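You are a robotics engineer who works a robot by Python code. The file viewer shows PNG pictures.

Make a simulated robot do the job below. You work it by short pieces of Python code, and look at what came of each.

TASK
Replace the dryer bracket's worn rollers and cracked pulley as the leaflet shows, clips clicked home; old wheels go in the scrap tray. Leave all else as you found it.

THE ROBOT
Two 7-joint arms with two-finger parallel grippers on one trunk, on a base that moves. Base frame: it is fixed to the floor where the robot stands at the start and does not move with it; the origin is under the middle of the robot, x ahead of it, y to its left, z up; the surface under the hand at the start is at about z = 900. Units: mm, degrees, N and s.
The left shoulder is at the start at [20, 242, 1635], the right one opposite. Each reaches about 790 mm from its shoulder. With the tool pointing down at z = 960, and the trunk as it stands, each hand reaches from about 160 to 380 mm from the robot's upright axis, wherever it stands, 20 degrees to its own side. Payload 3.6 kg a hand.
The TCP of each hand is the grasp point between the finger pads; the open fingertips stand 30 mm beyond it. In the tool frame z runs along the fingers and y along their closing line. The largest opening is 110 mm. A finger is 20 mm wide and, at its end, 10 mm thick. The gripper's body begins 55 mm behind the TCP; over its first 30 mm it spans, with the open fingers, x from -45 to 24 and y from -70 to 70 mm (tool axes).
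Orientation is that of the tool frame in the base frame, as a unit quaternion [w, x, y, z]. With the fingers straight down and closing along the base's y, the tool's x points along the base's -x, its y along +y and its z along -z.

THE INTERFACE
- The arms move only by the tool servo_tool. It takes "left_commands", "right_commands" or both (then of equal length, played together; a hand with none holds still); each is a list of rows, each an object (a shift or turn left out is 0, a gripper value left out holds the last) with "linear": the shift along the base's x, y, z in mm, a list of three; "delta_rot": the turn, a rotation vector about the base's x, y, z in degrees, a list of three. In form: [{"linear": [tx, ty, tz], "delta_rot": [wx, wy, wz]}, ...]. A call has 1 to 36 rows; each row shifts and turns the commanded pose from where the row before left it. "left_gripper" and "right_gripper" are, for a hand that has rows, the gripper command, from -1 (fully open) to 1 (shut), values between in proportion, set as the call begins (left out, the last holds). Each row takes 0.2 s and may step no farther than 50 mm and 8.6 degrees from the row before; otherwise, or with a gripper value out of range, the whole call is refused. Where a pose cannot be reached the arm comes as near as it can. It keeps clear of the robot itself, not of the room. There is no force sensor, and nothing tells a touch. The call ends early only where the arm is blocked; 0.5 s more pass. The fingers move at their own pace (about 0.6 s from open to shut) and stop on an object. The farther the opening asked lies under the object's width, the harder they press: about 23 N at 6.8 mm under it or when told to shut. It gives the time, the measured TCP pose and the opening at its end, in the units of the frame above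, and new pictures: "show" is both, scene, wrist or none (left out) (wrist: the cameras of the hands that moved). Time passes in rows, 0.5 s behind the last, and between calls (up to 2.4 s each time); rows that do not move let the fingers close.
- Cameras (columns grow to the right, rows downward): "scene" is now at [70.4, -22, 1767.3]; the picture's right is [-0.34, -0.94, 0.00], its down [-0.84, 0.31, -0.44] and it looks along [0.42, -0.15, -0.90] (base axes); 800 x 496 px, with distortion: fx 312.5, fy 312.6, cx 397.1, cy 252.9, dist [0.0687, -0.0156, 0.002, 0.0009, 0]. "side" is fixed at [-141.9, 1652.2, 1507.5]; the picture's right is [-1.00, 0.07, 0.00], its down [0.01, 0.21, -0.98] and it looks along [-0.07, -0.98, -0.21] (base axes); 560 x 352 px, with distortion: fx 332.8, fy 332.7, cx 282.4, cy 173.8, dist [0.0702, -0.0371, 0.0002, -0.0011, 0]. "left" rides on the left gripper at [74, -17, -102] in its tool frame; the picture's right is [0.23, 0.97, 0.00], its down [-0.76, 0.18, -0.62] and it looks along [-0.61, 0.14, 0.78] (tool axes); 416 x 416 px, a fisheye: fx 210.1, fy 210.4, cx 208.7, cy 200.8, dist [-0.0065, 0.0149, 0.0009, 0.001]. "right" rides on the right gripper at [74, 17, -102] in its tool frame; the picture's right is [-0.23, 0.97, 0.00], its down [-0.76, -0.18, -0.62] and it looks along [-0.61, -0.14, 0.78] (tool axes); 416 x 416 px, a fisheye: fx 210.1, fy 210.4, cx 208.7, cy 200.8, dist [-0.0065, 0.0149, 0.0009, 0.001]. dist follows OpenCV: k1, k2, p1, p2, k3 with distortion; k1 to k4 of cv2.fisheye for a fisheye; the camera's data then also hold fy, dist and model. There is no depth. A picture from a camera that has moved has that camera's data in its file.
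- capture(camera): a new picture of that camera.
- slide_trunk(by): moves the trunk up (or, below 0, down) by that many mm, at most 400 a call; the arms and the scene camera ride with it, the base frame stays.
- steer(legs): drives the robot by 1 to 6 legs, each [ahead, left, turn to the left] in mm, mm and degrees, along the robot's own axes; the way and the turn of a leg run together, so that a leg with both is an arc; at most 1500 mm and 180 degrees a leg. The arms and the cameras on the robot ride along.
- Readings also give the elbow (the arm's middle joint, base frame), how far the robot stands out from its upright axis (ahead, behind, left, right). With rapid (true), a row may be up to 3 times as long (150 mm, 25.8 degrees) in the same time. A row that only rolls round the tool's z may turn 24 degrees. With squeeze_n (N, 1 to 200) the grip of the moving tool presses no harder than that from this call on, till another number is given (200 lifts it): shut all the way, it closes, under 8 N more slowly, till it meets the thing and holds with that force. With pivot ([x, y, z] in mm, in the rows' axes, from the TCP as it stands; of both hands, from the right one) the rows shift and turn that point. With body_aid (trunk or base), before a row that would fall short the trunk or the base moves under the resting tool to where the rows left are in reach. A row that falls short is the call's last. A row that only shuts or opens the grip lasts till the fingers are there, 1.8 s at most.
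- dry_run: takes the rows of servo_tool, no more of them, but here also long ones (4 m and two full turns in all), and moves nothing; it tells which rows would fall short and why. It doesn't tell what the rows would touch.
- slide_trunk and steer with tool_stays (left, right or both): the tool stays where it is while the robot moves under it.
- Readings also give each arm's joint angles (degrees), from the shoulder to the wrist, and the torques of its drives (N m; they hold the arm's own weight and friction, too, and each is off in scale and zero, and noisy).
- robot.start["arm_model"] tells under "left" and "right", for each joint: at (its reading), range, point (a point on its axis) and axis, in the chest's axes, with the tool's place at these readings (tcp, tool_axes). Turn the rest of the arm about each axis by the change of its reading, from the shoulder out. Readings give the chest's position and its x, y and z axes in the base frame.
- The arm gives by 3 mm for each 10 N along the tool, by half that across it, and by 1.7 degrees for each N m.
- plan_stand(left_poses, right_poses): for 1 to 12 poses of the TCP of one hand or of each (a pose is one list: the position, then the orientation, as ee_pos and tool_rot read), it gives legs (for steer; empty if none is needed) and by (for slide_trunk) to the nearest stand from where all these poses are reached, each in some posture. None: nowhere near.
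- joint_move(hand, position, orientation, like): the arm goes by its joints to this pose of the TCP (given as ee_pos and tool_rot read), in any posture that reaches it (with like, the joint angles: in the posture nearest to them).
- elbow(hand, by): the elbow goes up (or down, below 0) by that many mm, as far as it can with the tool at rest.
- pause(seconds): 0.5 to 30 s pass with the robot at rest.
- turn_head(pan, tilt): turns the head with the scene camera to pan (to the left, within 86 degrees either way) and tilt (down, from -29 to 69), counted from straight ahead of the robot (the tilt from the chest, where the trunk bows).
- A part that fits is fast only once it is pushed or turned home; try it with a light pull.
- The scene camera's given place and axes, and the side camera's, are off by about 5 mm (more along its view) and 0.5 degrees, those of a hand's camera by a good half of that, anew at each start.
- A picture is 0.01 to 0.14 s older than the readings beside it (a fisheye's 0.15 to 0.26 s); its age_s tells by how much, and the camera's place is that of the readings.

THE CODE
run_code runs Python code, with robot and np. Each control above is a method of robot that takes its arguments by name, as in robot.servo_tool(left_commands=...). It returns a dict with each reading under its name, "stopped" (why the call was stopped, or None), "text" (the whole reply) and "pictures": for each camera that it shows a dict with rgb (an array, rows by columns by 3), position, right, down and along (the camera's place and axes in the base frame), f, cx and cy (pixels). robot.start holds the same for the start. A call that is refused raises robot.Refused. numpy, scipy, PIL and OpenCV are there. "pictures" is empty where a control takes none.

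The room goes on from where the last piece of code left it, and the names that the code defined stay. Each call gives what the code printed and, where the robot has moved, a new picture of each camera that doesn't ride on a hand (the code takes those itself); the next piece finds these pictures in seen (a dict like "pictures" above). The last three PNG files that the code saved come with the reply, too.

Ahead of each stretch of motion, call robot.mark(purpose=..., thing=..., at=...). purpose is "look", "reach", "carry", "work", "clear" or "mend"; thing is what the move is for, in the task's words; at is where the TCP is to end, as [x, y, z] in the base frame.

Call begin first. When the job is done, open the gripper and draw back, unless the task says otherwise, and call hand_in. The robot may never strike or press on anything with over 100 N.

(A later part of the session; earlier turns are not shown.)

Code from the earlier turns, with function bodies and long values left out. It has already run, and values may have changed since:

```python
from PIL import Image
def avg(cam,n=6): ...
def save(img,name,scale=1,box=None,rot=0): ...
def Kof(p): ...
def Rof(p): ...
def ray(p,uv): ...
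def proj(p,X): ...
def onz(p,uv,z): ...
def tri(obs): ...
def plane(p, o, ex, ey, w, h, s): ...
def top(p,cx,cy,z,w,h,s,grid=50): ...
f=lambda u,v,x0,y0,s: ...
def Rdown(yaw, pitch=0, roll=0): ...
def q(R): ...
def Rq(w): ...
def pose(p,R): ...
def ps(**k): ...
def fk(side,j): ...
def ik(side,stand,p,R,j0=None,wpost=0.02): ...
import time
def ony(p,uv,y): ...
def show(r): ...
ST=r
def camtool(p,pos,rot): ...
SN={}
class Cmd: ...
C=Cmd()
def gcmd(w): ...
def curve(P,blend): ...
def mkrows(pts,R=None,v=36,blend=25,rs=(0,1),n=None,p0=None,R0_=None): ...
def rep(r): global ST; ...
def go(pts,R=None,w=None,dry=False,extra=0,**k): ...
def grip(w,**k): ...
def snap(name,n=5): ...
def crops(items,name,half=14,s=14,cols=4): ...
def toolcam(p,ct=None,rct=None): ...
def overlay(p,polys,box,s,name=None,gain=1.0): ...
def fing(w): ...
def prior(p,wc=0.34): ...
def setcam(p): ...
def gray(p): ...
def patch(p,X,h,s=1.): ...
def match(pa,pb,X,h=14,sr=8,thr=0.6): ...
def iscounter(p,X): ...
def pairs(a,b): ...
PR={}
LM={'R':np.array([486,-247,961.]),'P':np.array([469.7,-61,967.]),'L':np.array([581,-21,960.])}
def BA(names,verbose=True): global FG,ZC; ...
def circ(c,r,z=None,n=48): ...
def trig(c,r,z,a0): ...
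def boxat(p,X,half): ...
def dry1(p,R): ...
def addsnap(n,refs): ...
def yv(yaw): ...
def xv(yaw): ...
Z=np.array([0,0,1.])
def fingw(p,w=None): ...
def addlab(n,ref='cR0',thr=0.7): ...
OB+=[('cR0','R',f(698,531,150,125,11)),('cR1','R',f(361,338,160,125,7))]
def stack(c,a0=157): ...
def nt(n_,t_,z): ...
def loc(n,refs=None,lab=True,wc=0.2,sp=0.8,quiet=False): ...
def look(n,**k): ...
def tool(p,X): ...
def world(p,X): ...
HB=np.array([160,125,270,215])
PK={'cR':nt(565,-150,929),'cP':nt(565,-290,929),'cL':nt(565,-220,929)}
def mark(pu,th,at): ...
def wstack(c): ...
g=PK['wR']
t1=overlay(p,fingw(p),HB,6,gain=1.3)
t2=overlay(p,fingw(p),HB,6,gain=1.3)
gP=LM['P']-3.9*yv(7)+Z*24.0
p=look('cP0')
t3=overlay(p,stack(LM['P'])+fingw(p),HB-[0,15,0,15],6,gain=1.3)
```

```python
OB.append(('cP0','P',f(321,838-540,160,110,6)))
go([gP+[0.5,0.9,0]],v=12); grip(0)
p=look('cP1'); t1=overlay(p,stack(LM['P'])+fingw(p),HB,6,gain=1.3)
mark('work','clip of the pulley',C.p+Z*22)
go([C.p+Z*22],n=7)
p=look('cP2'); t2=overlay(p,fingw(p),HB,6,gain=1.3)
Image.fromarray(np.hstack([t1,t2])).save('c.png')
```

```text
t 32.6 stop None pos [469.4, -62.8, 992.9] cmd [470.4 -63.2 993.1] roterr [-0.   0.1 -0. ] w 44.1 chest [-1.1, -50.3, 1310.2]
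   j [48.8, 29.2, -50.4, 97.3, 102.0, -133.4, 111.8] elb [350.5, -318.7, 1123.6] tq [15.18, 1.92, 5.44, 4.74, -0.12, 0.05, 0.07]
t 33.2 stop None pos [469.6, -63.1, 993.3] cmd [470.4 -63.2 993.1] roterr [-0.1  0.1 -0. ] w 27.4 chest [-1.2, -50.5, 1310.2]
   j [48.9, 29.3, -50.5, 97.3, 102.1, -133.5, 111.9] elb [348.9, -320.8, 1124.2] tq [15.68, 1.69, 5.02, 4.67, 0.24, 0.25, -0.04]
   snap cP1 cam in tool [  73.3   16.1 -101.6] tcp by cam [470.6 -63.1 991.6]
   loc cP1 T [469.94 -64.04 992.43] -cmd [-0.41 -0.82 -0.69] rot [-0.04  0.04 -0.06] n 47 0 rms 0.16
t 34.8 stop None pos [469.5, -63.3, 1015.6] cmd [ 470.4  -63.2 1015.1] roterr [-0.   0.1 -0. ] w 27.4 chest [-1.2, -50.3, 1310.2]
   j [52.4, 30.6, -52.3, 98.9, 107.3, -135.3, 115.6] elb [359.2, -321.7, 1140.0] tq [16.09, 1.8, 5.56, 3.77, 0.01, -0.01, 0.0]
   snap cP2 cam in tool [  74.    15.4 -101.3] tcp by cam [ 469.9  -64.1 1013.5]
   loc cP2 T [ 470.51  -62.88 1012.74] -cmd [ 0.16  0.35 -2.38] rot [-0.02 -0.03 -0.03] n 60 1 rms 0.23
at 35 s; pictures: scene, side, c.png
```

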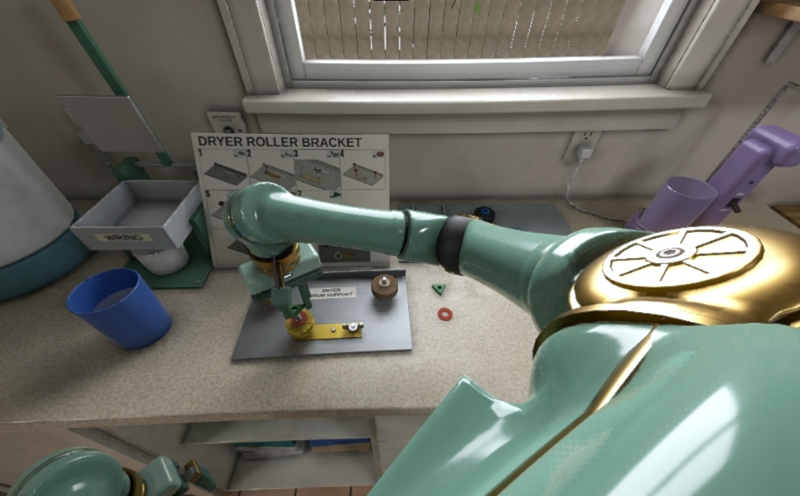

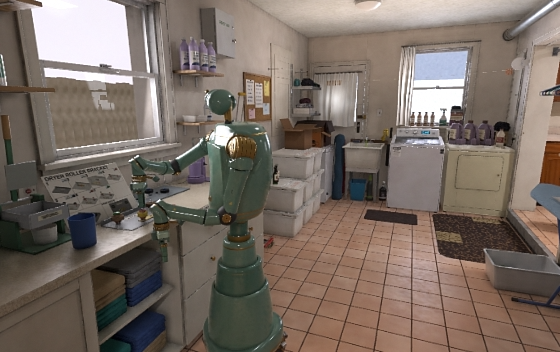

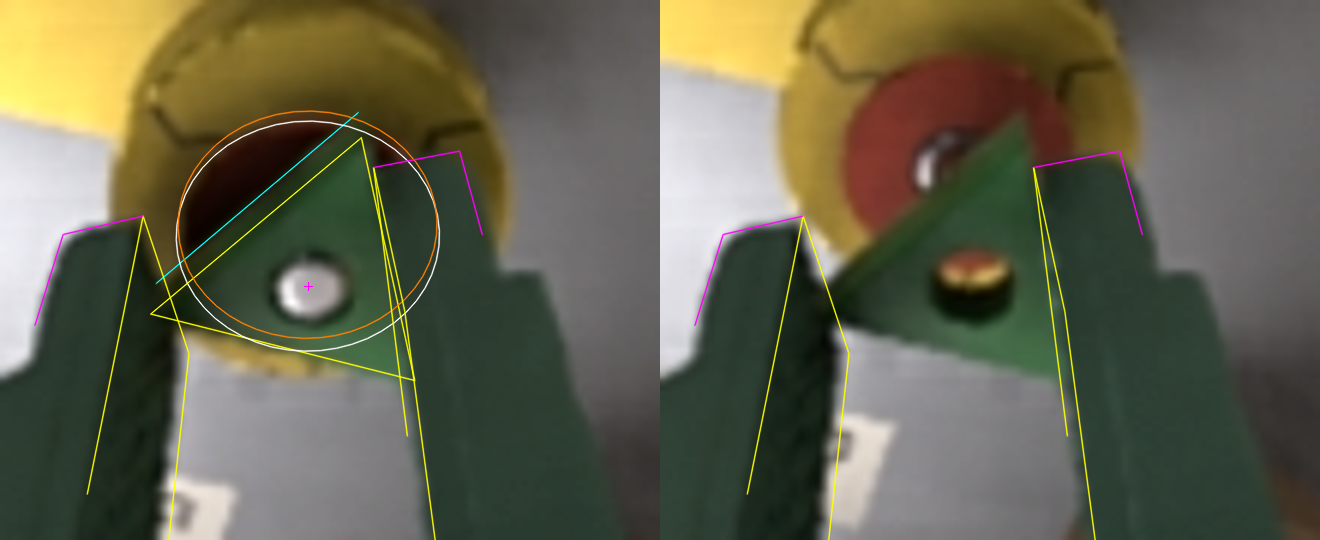

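```python
OB.append(('cP1','P',f(311,289,160,125,6)))
for k in PK: PK[k][2]=930.0
def park(key,thing,zt=1020):
    g=PK[key]; mark('carry',thing,g)
    go([C.p*[1,1,0]+Z*zt+(g-C.p)*[.15,.15,0],g*[1,1,0]+Z*zt,g+Z*5],blend=[20,55],v=38)
    go([g],n=2)
    mark('clear',thing,g+Z*20)
    grip(44); return look(key+'q',lab=False)
p=park('cP','clip of the pulley'); t1=overlay(p,fingw(p),HB,6,gain=1.3)
gW=LM['P']*[1,1,0]+Z*(LM['P'][2]+19.3); mark('reach','washer of the pulley',gW)
go([C.p*[1,1,0]+Z*1025,gW*[1,1,0]+Z*1030,gW+Z*22+[.5,.9,0]],blend=[60,15],v=38,extra=1)
p=look('wP0'); t2=overlay(p,wstack(LM['P'])+fingw(p),HB-[0,15,0,15],6,gain=1.3)
Image.fromarray(np.hstack([t1,t2])).save('c.png'); save(SN['cPq']['rgb'],'r.png',3)
```

```text
t 38.4 stop None pos [426.1, -434.1, 933.6] cmd [ 424.4 -433.   935. ] roterr [-0.   0.1 -0. ] w 27.4 chest [-3.2, -49.9, 1313.3]
   j [-5.0, 91.5, -30.0, 105.8, 96.3, -62.0, 49.2] elb [232.3, -552.7, 1302.1] tq [7.2, 14.24, 5.55, 1.1, -0.07, 0.02, 0.02]
t 39.1 stop None pos [424.2, -433.1, 930.9] cmd [ 424.4 -433.   930. ] roterr [-0.   0.2 -0. ] w 27.4 chest [-3.7, -49.8, 1313.3]
   j [-5.1, 90.7, -30.0, 105.5, 95.7, -62.1, 49.2] elb [233.8, -555.6, 1299.7] tq [7.02, 13.17, 5.32, 0.85, -0.14, 0.11, 0.0]
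t 39.7 stop None pos [424.8, -432.8, 929.9] cmd [ 424.4 -433.   930. ] roterr [-0.   0.1 -0. ] w 44.7 chest [-3.2, -49.9, 1313.3]
   j [-5.0, 90.7, -30.0, 105.5, 95.7, -62.1, 49.2] elb [233.8, -555.6, 1299.7] tq [6.88, 13.23, 5.25, 0.52, -0.2, -0.15, 0.05]
   snap cPq cam in tool [  73.4   16.  -101.9] tcp by cam [ 425.7 -432.9  928.4]
   loc cPq T [ 425.09 -433.26  929.95] -cmd [ 0.68 -0.25 -0.05] rot [-0.01  0.05 -0.  ] n 68 0 rms 0.18
t 43.6 stop None pos [469.2, -59.8, 1009.6] cmd [ 469.9  -59.4 1010.4] roterr [-0.   0.2 -0. ] w 44.4 chest [-0.9, -50.0, 1310.5]
   j [51.1, 29.2, -51.0, 97.9, 105.9, -136.0, 115.1] elb [357.1, -316.8, 1134.4] tq [15.34, 1.11, 5.67, 4.09, -0.13, 0.06, -0.02]
   snap wP0 cam in tool [  74.2   17.5 -101.3] tcp by cam [ 469.1  -58.6 1007.6]
   loc wP0 T [ 468.67  -59.27 1007.96] -cmd [-1.2   0.08 -2.46] rot [-0.06  0.12 -0.08] n 65 0 rms 0.20
at 44 s; pictures: scene, side, c.png, r.png
```

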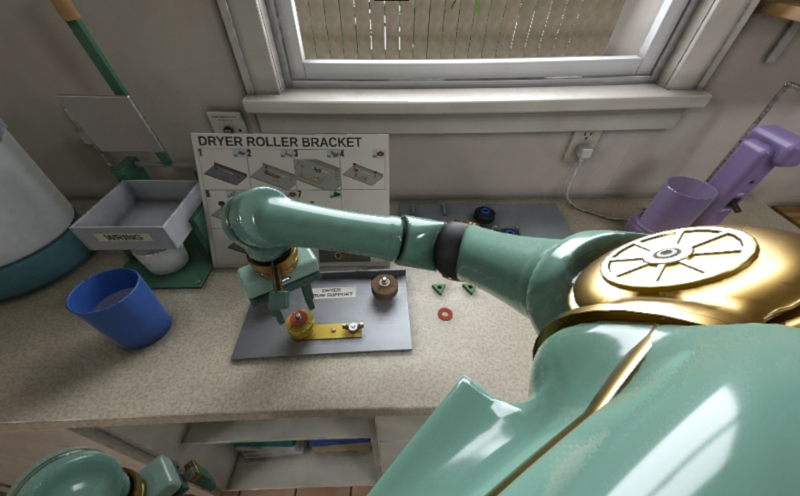

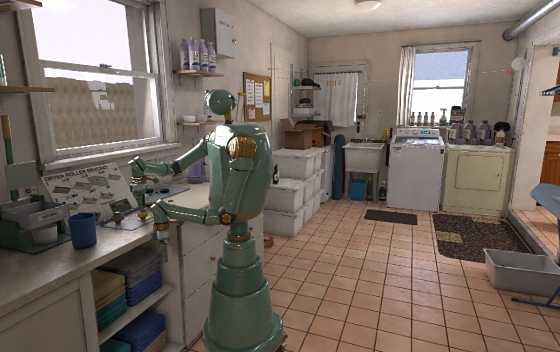

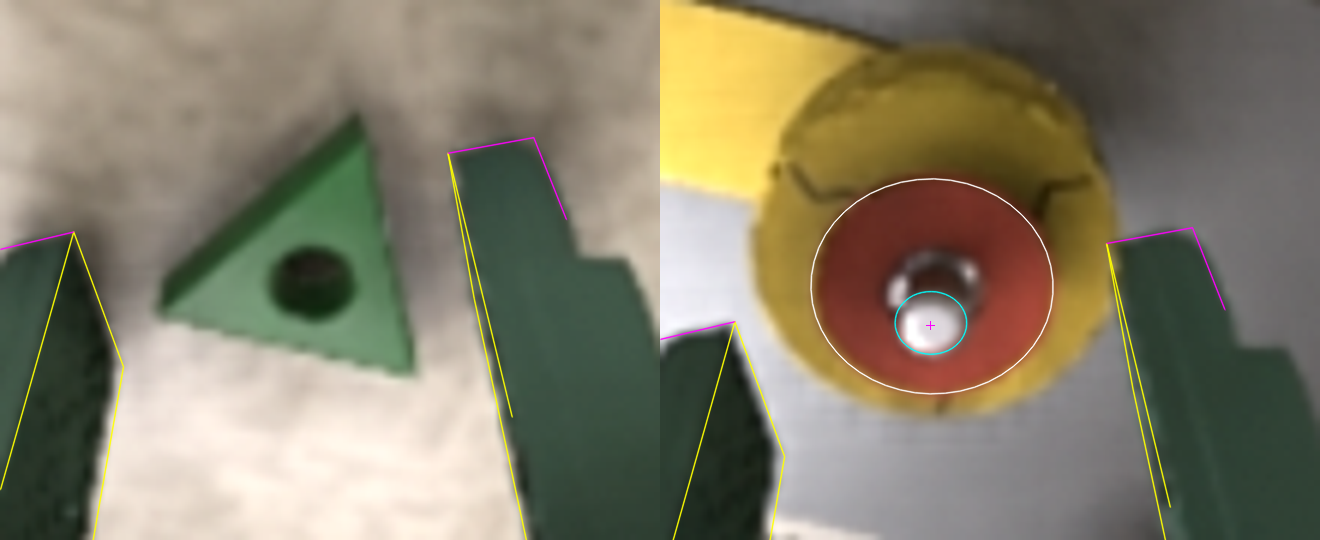

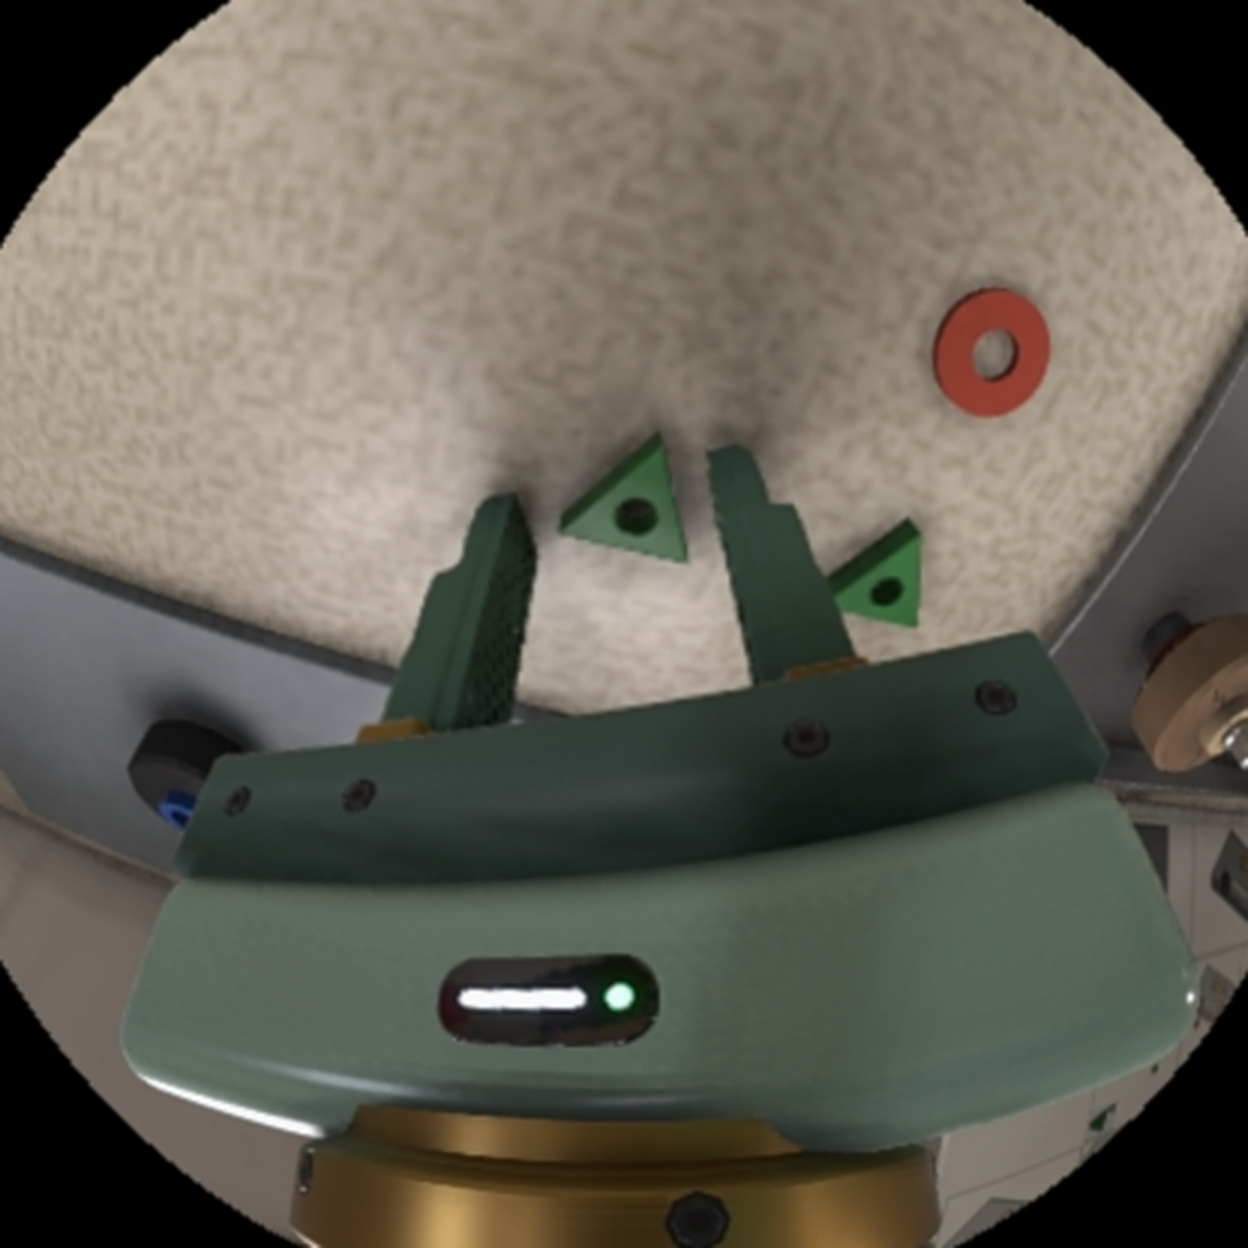

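```python
OB.append(('wP0','P',f(930-660,326,160,110,6)))
go([gW+[.5,.5,0]],v=12); grip(0)
p=look('wP1'); t1=overlay(p,wstack(LM['P'])+fingw(p),HB,6,gain=1.3)
mark('carry','washer of the pulley',PK['wP'])
go([C.p+Z*22],n=4)
p=snap('wP2'); t2=overlay(p,[],HB,6,gain=1.3)
Image.fromarray(np.hstack([t1,t2])).save('c.png')
```

```text
t 44.6 stop None pos [470.4, -59.6, 987.4] cmd [469.9 -59.8 988.4] roterr [ 0.1  0.2 -0. ] w 44.4 chest [-0.9, -51.4, 1310.9]
   j [47.4, 27.4, -48.8, 95.8, 100.3, -134.2, 111.0] elb [344.4, -311.4, 1116.6] tq [15.06, 0.97, 5.01, 4.45, -0.12, -0.07, -0.01]
t 45.1 stop None pos [470.5, -59.8, 987.4] cmd [469.9 -59.8 988.4] roterr [-0.   0.2 -0. ] w 30.9 chest [-0.6, -51.7, 1310.8]
   j [47.6, 27.4, -49.0, 95.8, 100.4, -134.2, 111.1] elb [345.2, -310.9, 1117.1] tq [15.85, 0.24, 4.69, 4.97, 0.28, 0.24, 0.04]
   snap wP1 cam in tool [  73.4   18.  -102.6] tcp by cam [471.2 -58.  986.7]
   loc wP1 T [470.56 -58.88 987.03] -cmd [ 0.69  0.87 -1.39] rot [-0.03  0.09 -0.07] n 45 1 rms 0.16
t 46.4 stop None pos [469.3, -58.7, 1008.8] cmd [ 469.9  -59.8 1010.4] roterr [-0.   0.2 -0. ] w 30.9 chest [-0.7, -51.4, 1310.8]
   j [50.9, 29.1, -50.8, 98.0, 105.9, -136.3, 115.2] elb [355.3, -318.0, 1134.9] tq [15.16, 1.68, 5.74, 4.41, 0.01, 0.09, -0.04]
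   snap wP2 cam in tool [  74.9   15.6 -102.7] tcp by cam [ 468.8  -59.5 1008.2]
at 46 s; pictures: scene, side, c.png
```

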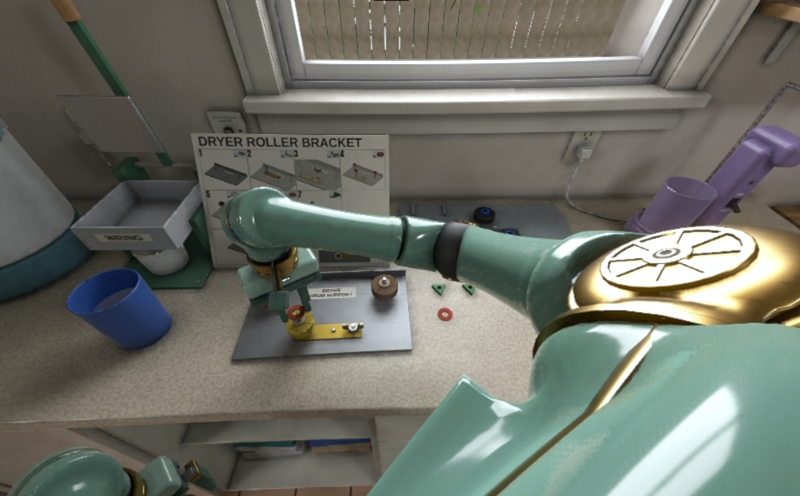

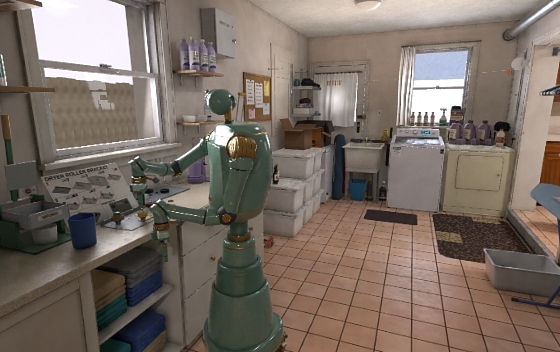

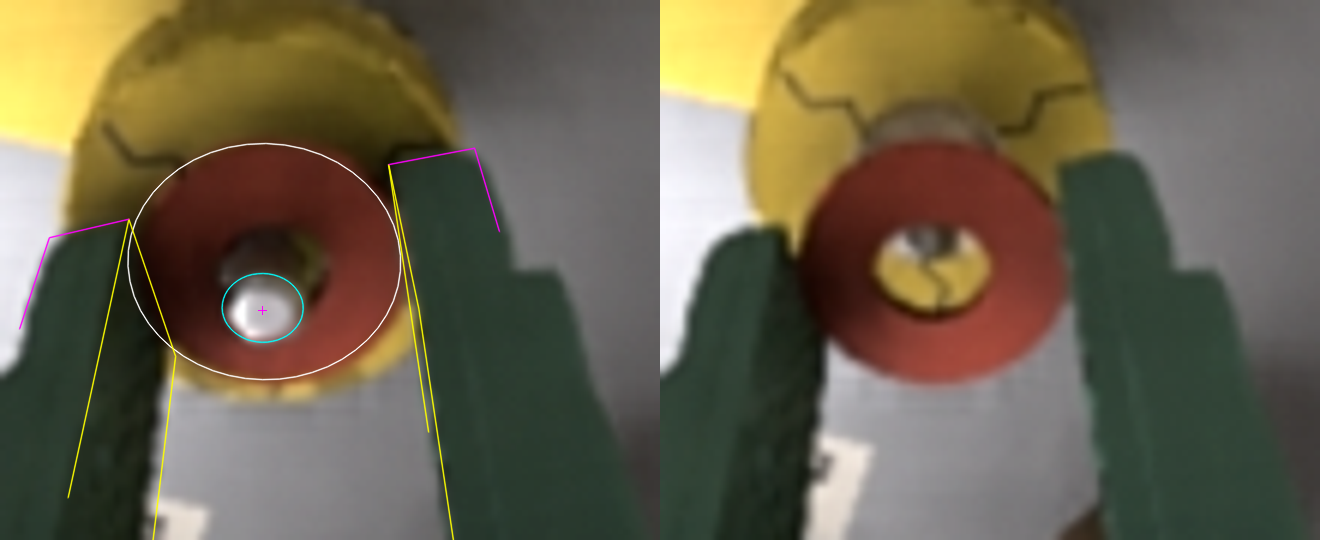

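```python
OB.append(('wP1','P',f(262,312,160,125,6)))
p=park('wP','washer of the pulley'); t1=overlay(p,fingw(p),HB,6,gain=1.3)
gL=LM['L']-3.9*yv(7)+Z*23.5; mark('reach','clip of the left roller',gL)
go([C.p*[1,1,0]+Z*1025,gL*[1,1,0]+Z*1030,gL+Z*20],blend=[60,15],v=38,extra=1)
p=look('cL0'); t2=overlay(p,stack(LM['L'])+fingw(p),HB-[0,15,0,15],6,gain=1.3)
Image.fromarray(np.hstack([t1,t2])).save('c.png'); save(p['rgb'],'r.png',3)
```

```text
t 49.7 stop None pos [361.0, -404.9, 936.7] cmd [ 360.6 -404.2  935. ] roterr [-0.   0.3 -0. ] w 30.9 chest [-1.3, -49.6, 1309.0]
   j [0.2, 99.1, -44.7, 121.4, 83.6, -52.4, 63.5] elb [230.4, -555.4, 1333.1] tq [5.62, 13.09, 4.35, 1.76, -0.17, 0.0, 0.06]
t 50.4 stop None pos [361.4, -404.7, 930.2] cmd [ 360.6 -404.2  930. ] roterr [-0.   0.2 -0. ] w 30.9 chest [-1.4, -49.7, 1309.0]
   j [0.0, 98.1, -44.7, 120.8, 82.8, -52.7, 63.8] elb [229.5, -554.2, 1329.2] tq [5.18, 13.01, 3.93, 1.84, -0.01, -0.08, -0.03]
t 50.9 stop None pos [361.4, -404.6, 930.2] cmd [ 360.6 -404.2  930. ] roterr [-0.   0.2 -0. ] w 44.0 chest [-1.4, -49.6, 1309.0]
   j [0.0, 98.1, -44.7, 120.8, 82.8, -52.7, 63.7] elb [229.5, -554.2, 1329.2] tq [5.42, 12.67, 3.89, 1.46, -0.01, 0.08, -0.08]
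   snap wPq cam in tool [  73.9   16.5 -102.7] tcp by cam [ 361.8 -404.4  929.6]
   loc wPq T [ 361.23 -405.37  929.63] -cmd [ 0.62 -1.17 -0.37] rot [-0.    0.04 -0.01] n 78 0 rms 0.11
t 55.0 stop None pos [575.3, -26.9, 1008.9] cmd [ 576.2  -27.4 1009.2] roterr [-0.1  0.3 -0. ] w 44.0 chest [-1.3, -49.4, 1309.3]
   j [60.8, 14.4, -44.1, 61.8, 89.7, -127.5, 88.0] elb [371.4, -229.2, 1160.6] tq [18.78, 0.83, 4.15, 4.89, -0.15, 0.06, -0.05]
   snap cL0 cam in tool [  73.7   16.6 -101.5] tcp by cam [ 575.8  -26.6 1007.1]
   loc cL0 T [ 574.88  -26.32 1009.18] -cmd [-1.33  1.05 -0.07] rot [-0.04  0.24  0.1 ] n 24 3 rms 0.27
at 55 s; pictures: scene, side, c.png, r.png
```

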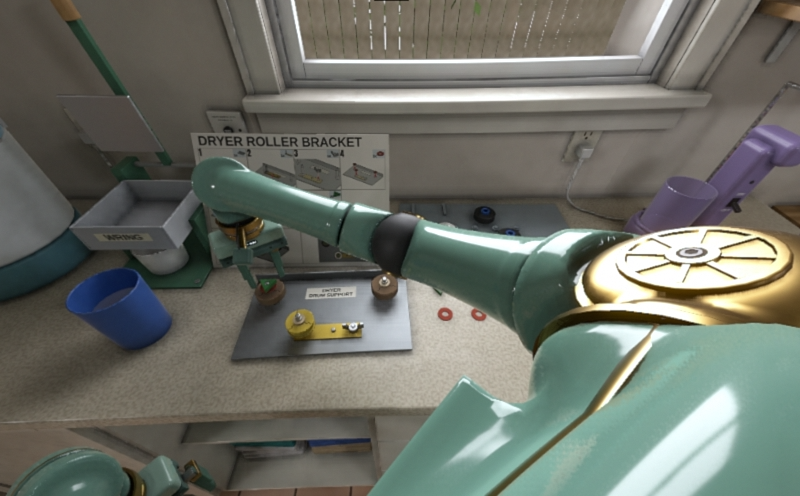

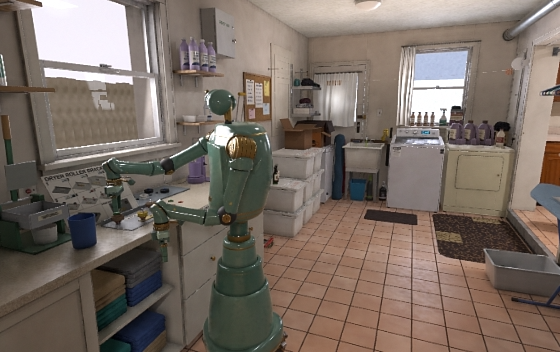

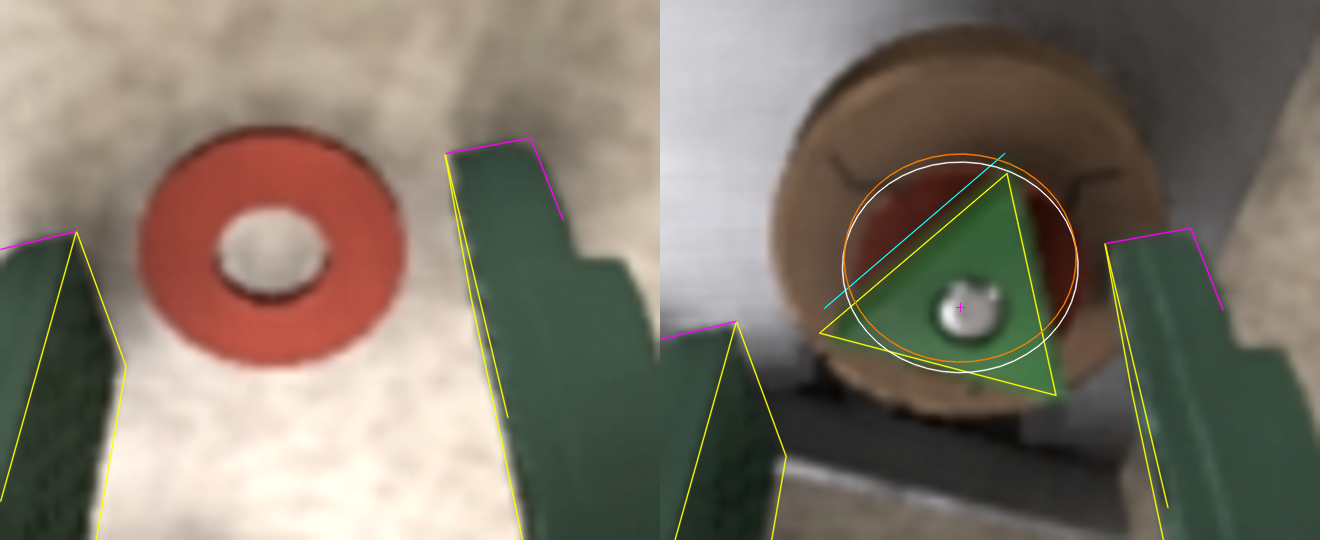

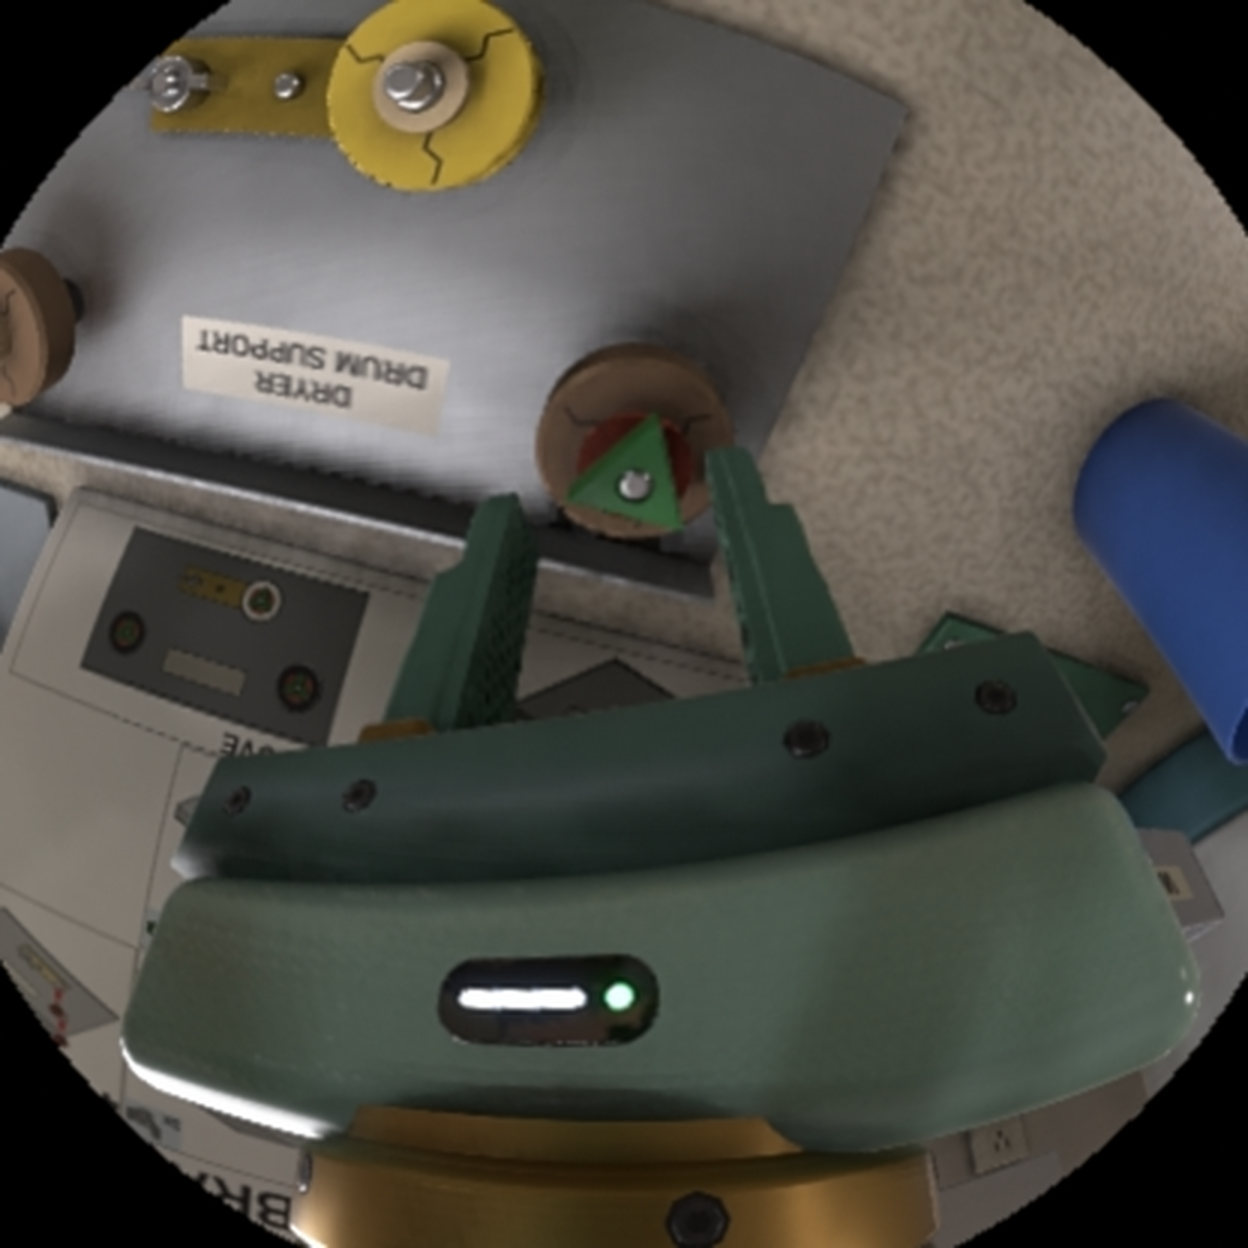

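```python
OB.append(('cL0','L',f(969-660,312,160,110,6)))
OB.append(('cL0','P',f(398,77,0,0,3)))
OB.append(('wR0','R',f(275,867-540,160,110,6))); OB.append(('wR1','R',f(276,327,160,125,6)))
for n in ['wR0','wR1','cP0','cP1','wP0','wP1','cL0']: OB+=SN[n]['lab']
for a in ['cP0','wP0']: PR[a,'cL0']=pairs(a,'cL0')
NB=['R0','R1','a0','a1','a2','cR0','cR1','wR0','wR1','cP0','cP1','wP0','wP1','cL0','cRq','wRq','cPq','wPq']
t0=time.time(); BA(NB); print(time.time()-t0)
```

```text
rms 0.22102207646601152 HE [  72.99   18.67 -100.54] [-0.14 -0.38 -0.04] sd [0.39 0.21 0.7  0.04 0.06 0.06 0.73] ZC 897.1083248183733 FG [ 9.74 29.96  0.22]
  R0 [ 362.15 -196.07 1140.06] -cmd [ 0.45  0.43 -0.54] [-0.02 -0.06  0.03]
  R1 [ 386.21 -115.94 1139.92] -cmd [0.61 0.66 0.22] [ 0.02  0.01 -0.02]
  a0 [ 481.2  -248.02 1044.99] -cmd [-0.8  -0.02 -0.01] [-0.26  0.02 -0.06]
  a1 [ 482.04 -247.81 1045.57] -cmd [0.04 0.19 0.57] [ 0.02 -0.1  -0.04]
  a2 [ 481.38 -248.11 1044.53] -cmd [-0.62 -0.11 -0.47] [-0.02 -0.01  0.02]
  cR0 [ 485.56 -248.36  987.15] -cmd [-0.57 -0.11  0.45] [-0.06  0.05 -0.02]
  cR1 [ 485.19 -247.13  988.08] -cmd [-0.94  1.13  1.38] [ 0.22 -0.01 -0.04]
  wR0 [ 485.5  -243.   1000.69] -cmd [ 0.05  0.39 -0.31] [-0.07  0.01 -0.03]
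  wR1 [ 485.07 -243.43  980.93] -cmd [-0.38 -0.04 -0.27] [ 0.08 -0.   -0.03]
  cP0 [ 469.4   -65.4  1013.84] -cmd [-0.45 -1.27  0.72] [-0.15  0.04 -0.05]
  cP1 [470.21 -64.   992.6 ] -cmd [-0.15 -0.77 -0.52] [-0.02 -0.01 -0.07]
  wP0 [ 469.05  -59.21 1008.15] -cmd [-0.83  0.14 -2.27] [-0.05  0.11 -0.09]
  wP1 [470.98 -58.79 987.12] -cmd [ 1.1   0.96 -1.3 ] [ 0.    0.08 -0.06]
  cL0 [ 575.47  -26.17 1008.97] -cmd [-0.74  1.2  -0.28] [-0.    0.2   0.09]
  cRq [ 452.71 -368.84  929.4 ] -cmd [-0.51  0.37  0.4 ] [-0.04 -0.01 -0.04]
  wRq [ 389.07 -341.01  929.43] -cmd [-0.35 -0.6  -0.57] [ 0.01 -0.01 -0.02]
  cPq [ 424.75 -432.75  929.81] -cmd [ 0.34  0.27 -0.19] [-0.02  0.04 -0.03]
  wPq [ 361.03 -404.73  929.5 ] -cmd [ 0.41 -0.52 -0.5 ] [-0.01  0.04 -0.01]
  R [ 485.36 -243.32  964.25] [0.75 0.24 1.31]
  P [469.67 -60.19 969.69] [0.46 0.25 0.77]
  L [577.48 -22.43 964.82] [0.62 0.38 0.89]
  b1 [561.19 -96.98 905.02] [0.62 0.39 0.91]
  b2 [ 548.37 -123.29  904.81] [0.53 0.32 0.84]
  b3 [ 537.5  -148.69  904.96] [0.5  0.27 0.82]
  b4 [ 523.91 -174.71  904.69] [0.52 0.27 0.88]
finger res [-0.56 -0.23  0.42  0.54 -0.07 -0.09  0.13 -0.37  0.06 -0.17  0.62 -0.16
 -0.51  0.48]
lm res [-0.05  0.09  0.01  0.22  0.04 -0.07 -0.05  0.02  0.03 -0.03  0.21  0.09
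  0.31  0.02  0.38  0.19 -0.05  0.19 -0.15 -0.11 -0.02  0.06 -0.1  -0.07
 -0.12 -0.04  0.02 -0.05  0.02  0.01  0.06 -0.05  0.1  -0.04 -0.14 -0.11
  0.11 -0.04  0.05 -0.08 -0.04 -0.04  0.32  0.02 -0.14 -0.02  0.12 -0.02
  0.12  0.06 -0.16 -0.05  0.04  0.03  0.09  0.01  0.07  0.08 -0.16 -0.
 -0.02 -0.03 -0.13 -0.02 -0.12  0.03 -0.07  0.09  0.09  0.01  0.08  0.09
  0.08 -0.05  0.21 -0.03 -0.05  0.02 -0.11 -0.11 -0.29 -0.07 -0.32 -0.16
  0.1   0.   -0.    0.04 -0.08 -0.09  0.27  0.18 -0.    0.07  0.17 -0.06
 -0.01 -0.07 -0.01 -0.04 -0.01 -0.03  0.02  0.09 -0.01 -0.01 -0.02  0.
 -0.02 -0.01  0.03 -0.01 -0.03  0.06  0.21 -0.11 -0.05  0.11 -0.23  0.11
 -0.07  0.08]
68.96830797195435
at 55 s; pictures: none, as the robot has not moved
```

```python
REFS=['R1','a2','cR0','cP0','cL0']
gL=LM['L']-3.9*yv(7)+Z*23.7
go([gL+[0.5,-0.6,0]],v=12); grip(0)
p=look('cL1'); t1=overlay(p,stack(LM['L'])+fingw(p),HB,6,gain=1.3)
mark('work','clip of the left roller',C.p+Z*22)
go([C.p+Z*22],n=7)
p=snap('cL2'); t2=overlay(p,[],HB,6,gain=1.3)
Image.fromarray(np.hstack([t1,t2])).save('c.png')
```

```text
t 56.1 stop None pos [577.2, -25.5, 989.3] cmd [578.5 -26.9 988.5] roterr [-0.   0.2 -0. ] w 44.0 chest [-1.2, -49.4, 1309.3]
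   j [59.7, 13.7, -44.4, 59.1, 85.8, -122.8, 83.7] elb [372.6, -226.0, 1155.4] tq [18.83, 0.44, 4.03, 5.39, -0.11, -0.01, 0.05]
t 56.6 stop None pos [577.5, -25.5, 988.8] cmd [578.5 -26.9 988.5] roterr [-0.1  0.3 -0. ] w 27.6 chest [-0.3, -50.5, 1309.7]
   j [59.7, 13.6, -44.4, 59.0, 85.7, -122.8, 83.8] elb [372.6, -226.0, 1155.4] tq [19.09, -0.22, 3.89, 5.37, 0.22, 0.09, -0.02]
   snap cL1 cam in tool [  74.    15.8 -101.9] tcp by cam [577.8 -26.  987.4]
   loc cL1 T [578.17 -26.16 986.91] -cmd [-0.28  0.73 -1.61] rot [0.01 0.09 0.03] n 36 3 rms 0.27
t 58.3 stop None pos [577.8, -25.4, 1009.5] cmd [ 578.5  -26.9 1010.5] roterr [-0.   0.3 -0. ] w 27.6 chest [-1.7, -50.6, 1310.2]
   j [61.2, 14.2, -44.0, 61.0, 89.5, -127.3, 87.4] elb [373.4, -231.4, 1161.3] tq [19.6, -0.23, 4.07, 4.72, -0.04, -0.08, -0.01]
   snap cL2 cam in tool [  74.8   15.5 -101.9] tcp by cam [ 577.4  -26.3 1008.2]
at 58 s; pictures: scene, side, c.png
```

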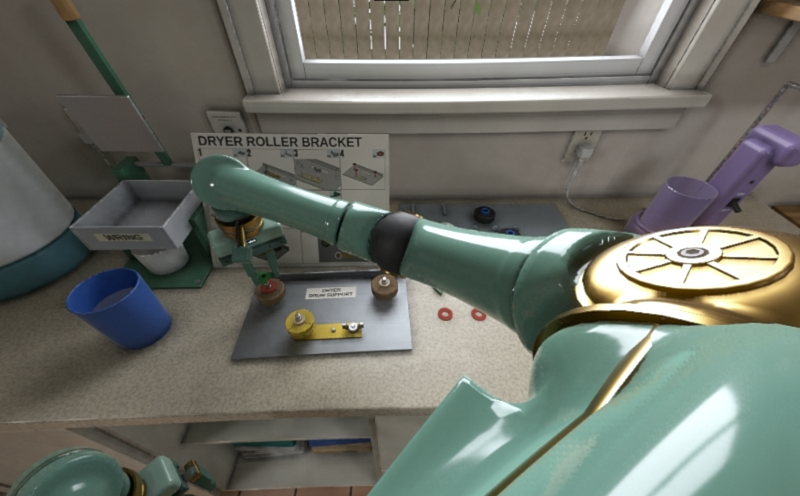

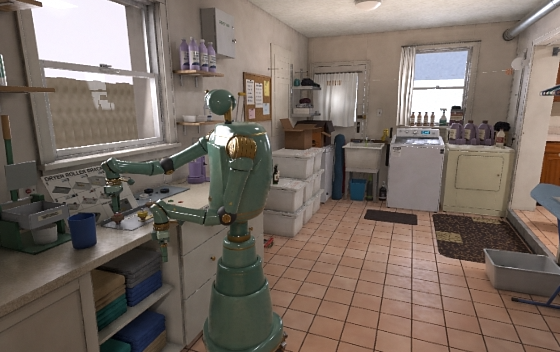

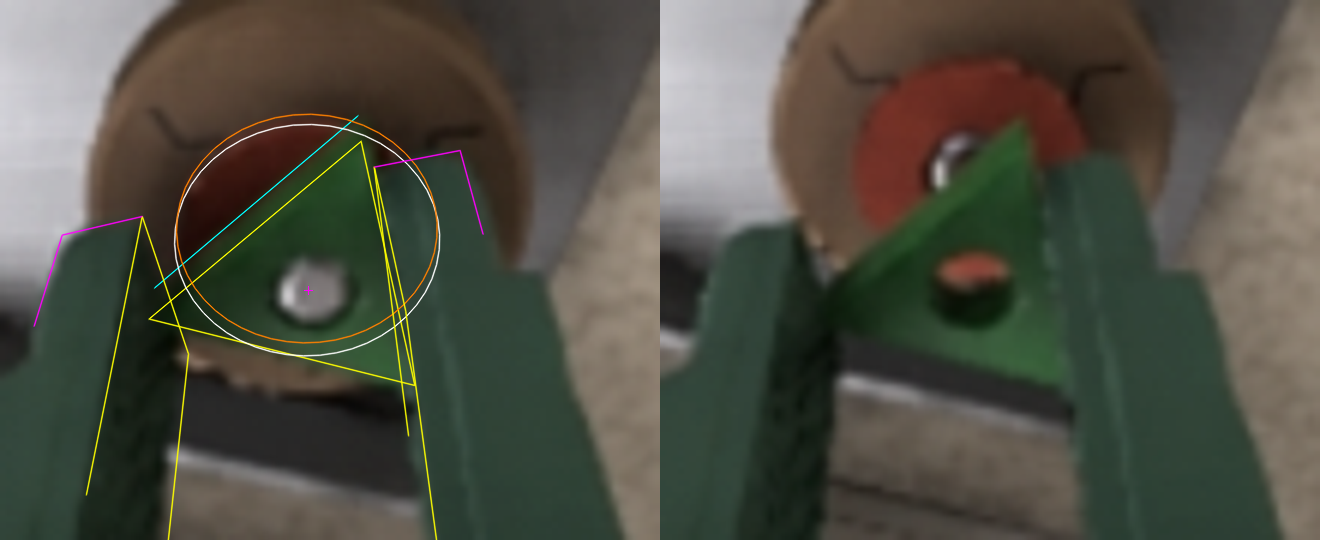

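```python
OB.append(('cL1','L',f(313,292,160,125,6)))
p=park('cL','clip of the left roller'); t1=overlay(p,fingw(p),HB,6,gain=1.3)
gW=LM['L']*[1,1,0]+Z*(LM['L'][2]+19.0); mark('reach','washer of the left roller',gW)
go([C.p*[1,1,0]+Z*1025,gW*[1,1,0]+Z*1028,gW+Z*22+[.6,-.3,0]],blend=[60,15],v=38,extra=1)
p=look('wL0'); t2=overlay(p,wstack(LM['L'])+fingw(p),HB-[0,15,0,15],6,gain=1.3)
Image.fromarray(np.hstack([t1,t2])).save('c.png'); save(SN['cLq']['rgb'],'r.png',3)
```

```text
t 62.4 stop None pos [394.9, -497.3, 934.7] cmd [ 395.6 -496.8  935. ] roterr [-0.   0.3 -0. ] w 27.6 chest [-0.7, -50.5, 1311.3]
   j [-29.4, 49.1, 32.6, 104.1, 92.1, -111.6, 40.6] elb [105.8, -532.3, 1136.8] tq [2.85, 10.83, 5.88, 3.69, -0.15, 0.01, -0.06]
t 63.1 stop None pos [395.4, -497.8, 928.8] cmd [ 395.6 -496.8  930. ] roterr [-0.   0.3 -0. ] w 27.6 chest [-0.8, -50.5, 1311.3]
   j [-29.0, 48.7, 32.0, 103.6, 91.3, -111.0, 40.0] elb [107.4, -526.5, 1132.6] tq [3.23, 10.61, 5.53, 4.06, -0.12, 0.0, -0.07]
t 63.7 stop None pos [394.9, -497.4, 928.7] cmd [ 395.6 -496.8  930. ] roterr [-0.   0.3 -0. ] w 44.5 chest [-0.7, -50.5, 1311.3]
   j [-29.1, 48.6, 32.0, 103.7, 91.3, -111.0, 40.1] elb [109.0, -527.7, 1133.2] tq [2.65, 11.01, 5.67, 4.05, -0.11, -0.06, -0.04]
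   snap cLq cam in tool [  75.1   16.5 -103. ] tcp by cam [ 394.1 -497.3  928.5]
   loc cLq T [ 395.03 -496.94  929.38] -cmd [-0.58 -0.12 -0.62] rot [ 0.05  0.16 -0.03] n 22 0 rms 0.16
t 68.4 stop None pos [577.2, -22.2, 1005.4] cmd [ 578.1  -22.7 1005.8] roterr [-0.   0.3 -0. ] w 44.5 chest [-0.5, -50.3, 1311.6]
   j [61.5, 14.0, -45.6, 59.9, 89.0, -125.0, 86.3] elb [375.0, -226.6, 1164.4] tq [19.21, 0.56, 4.09, 5.15, -0.09, 0.0, 0.0]
   snap wL0 cam in tool [  73.8   16.2 -102.1] tcp by cam [ 577.7  -22.3 1004.2]
   loc wL0 T [ 577.64  -22.79 1004.07] -cmd [-0.44 -0.06 -1.75] rot [0.   0.16 0.08] n 42 3 rms 0.17
at 68 s; pictures: scene, side, c.png, r.png
```

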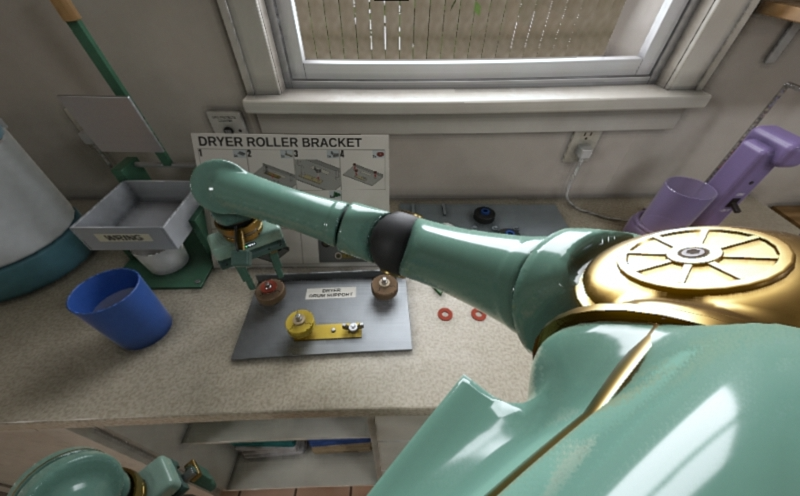

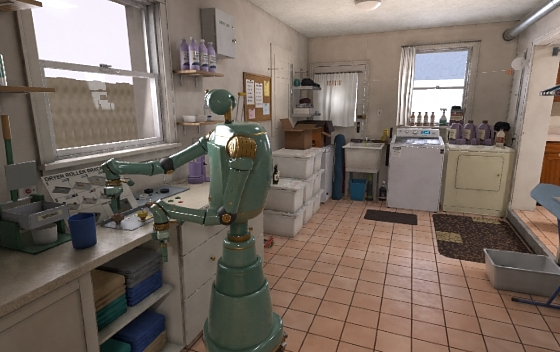

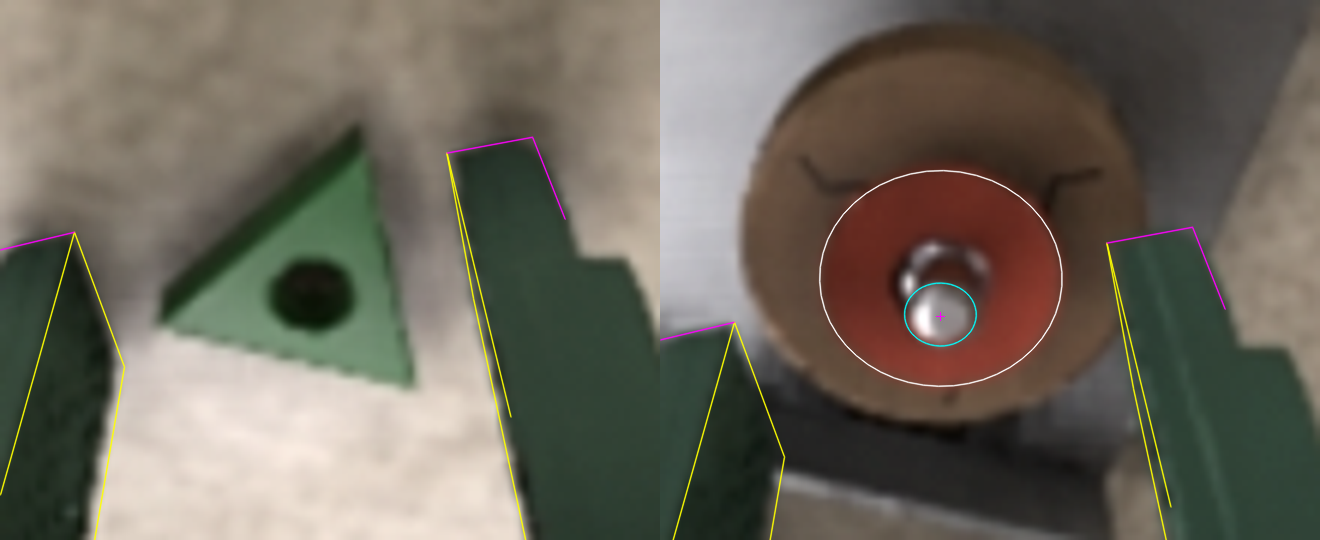

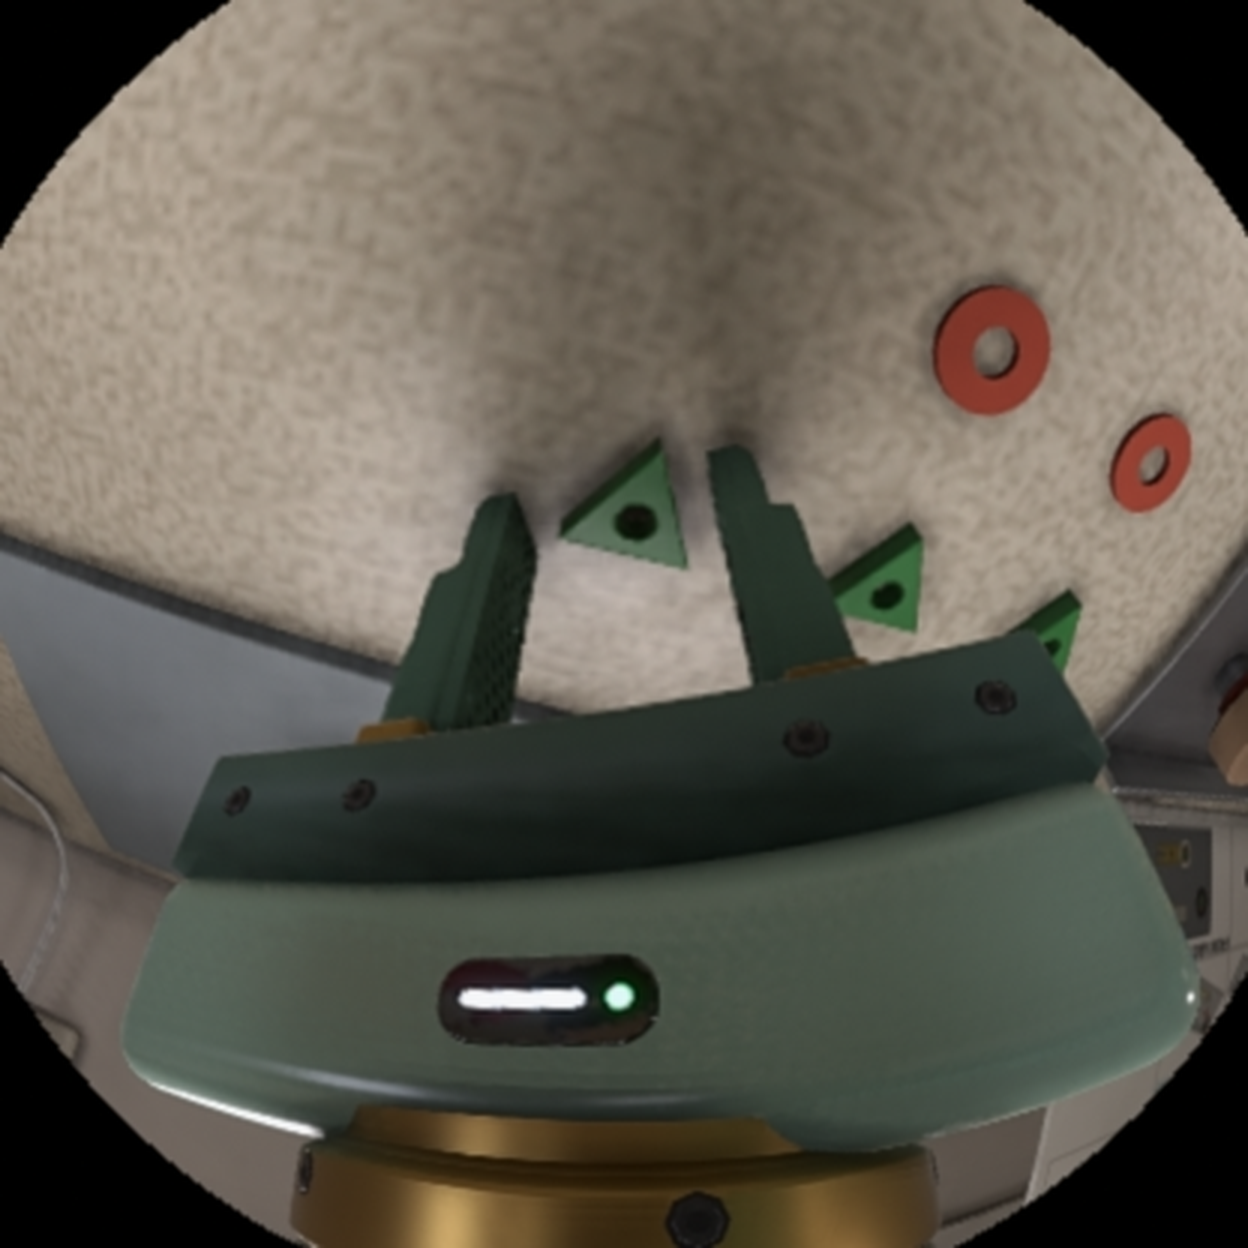

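```python
OB.append(('wL0','L',f(940-660,316,160,110,6)))
go([gW+[.4,-.3,0]],v=12); grip(0)
p=look('wL1'); t1=overlay(p,wstack(LM['L'])+fingw(p),HB,6,gain=1.3)
print('width',ST['right_gripper_width'])
if ST['right_gripper_width']>28:
    PK['wL']=np.array([515,20,938.3]); g=PK['wL']; mark('carry','washer of the left roller',g)
    go([C.p+Z*28,g*[1,1,0]+Z*(C.p[2]+28),g+Z*5],blend=[10,25],v=22)
    go([g],n=2,extra=1)
    p=look('wLp'); t2=overlay(p,fingw(p),HB,6,gain=1.3)
    Image.fromarray(np.hstack([t1,t2])).save('c.png'); save(p['rgb'],'r.png',3)
```

```text
t 70.0 stop None pos [574.4, -23.5, 985.0] cmd [577.9 -22.7 983.8] roterr [-0.   0.2 -0. ] w 44.5 chest [-0.6, -50.3, 1311.6]
   j [59.8, 13.7, -46.0, 58.6, 85.6, -120.9, 83.3] elb [370.8, -227.1, 1157.2] tq [19.09, 0.69, 3.86, 5.28, -0.04, -0.08, 0.04]
t 71.0 stop None pos [575.1, -23.0, 983.9] cmd [577.9 -22.7 983.8] roterr [ 0.1  0.4 -0. ] w 30.9 chest [-0.6, -50.0, 1311.6]
   j [59.8, 13.6, -45.9, 58.4, 85.7, -120.8, 83.1] elb [370.8, -227.1, 1157.2] tq [18.47, 1.7, 3.84, 4.22, -0.43, -0.4, -0.02]
   snap wL1 cam in tool [  74.1   17.5 -101.9] tcp by cam [575.1 -21.8 982.5]
   loc wL1 T [575.74 -22.67 982.41] -cmd [-2.14  0.06 -1.41] rot [0.14 0.19 0.1 ] n 28 3 rms 0.22
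width 30.9
t 73.3 stop None pos [513.6, 20.8, 945.0] cmd [515.   20.  943.3] roterr [-0.   0.2 -0. ] w 30.9 chest [-0.5, -50.1, 1311.0]
   j [52.7, 10.4, -48.9, 66.6, 81.6, -119.7, 92.1] elb [344.9, -215.2, 1121.1] tq [17.66, -0.43, 4.0, 5.46, -0.15, 0.03, 0.01]
t 74.2 stop None pos [514.0, 20.8, 938.5] cmd [515.   20.  938.3] roterr [-0.   0.2 -0. ] w 30.9 chest [-0.5, -50.2, 1311.0]
   j [52.6, 10.0, -49.1, 65.5, 80.5, -118.3, 90.9] elb [343.1, -213.1, 1121.7] tq [18.17, -1.51, 4.02, 5.08, -0.07, -0.03, -0.02]
   snap wLp cam in tool [  74.3   15.3 -101.6] tcp by cam [514.1  19.8 936.8]
   loc wLp T [514.31  20.25 937.61] -cmd [-0.69  0.25 -0.69] rot [0.12 0.02 0.03] n 22 3 rms 0.24
at 74 s; pictures: scene, side, c.png, r.png
```

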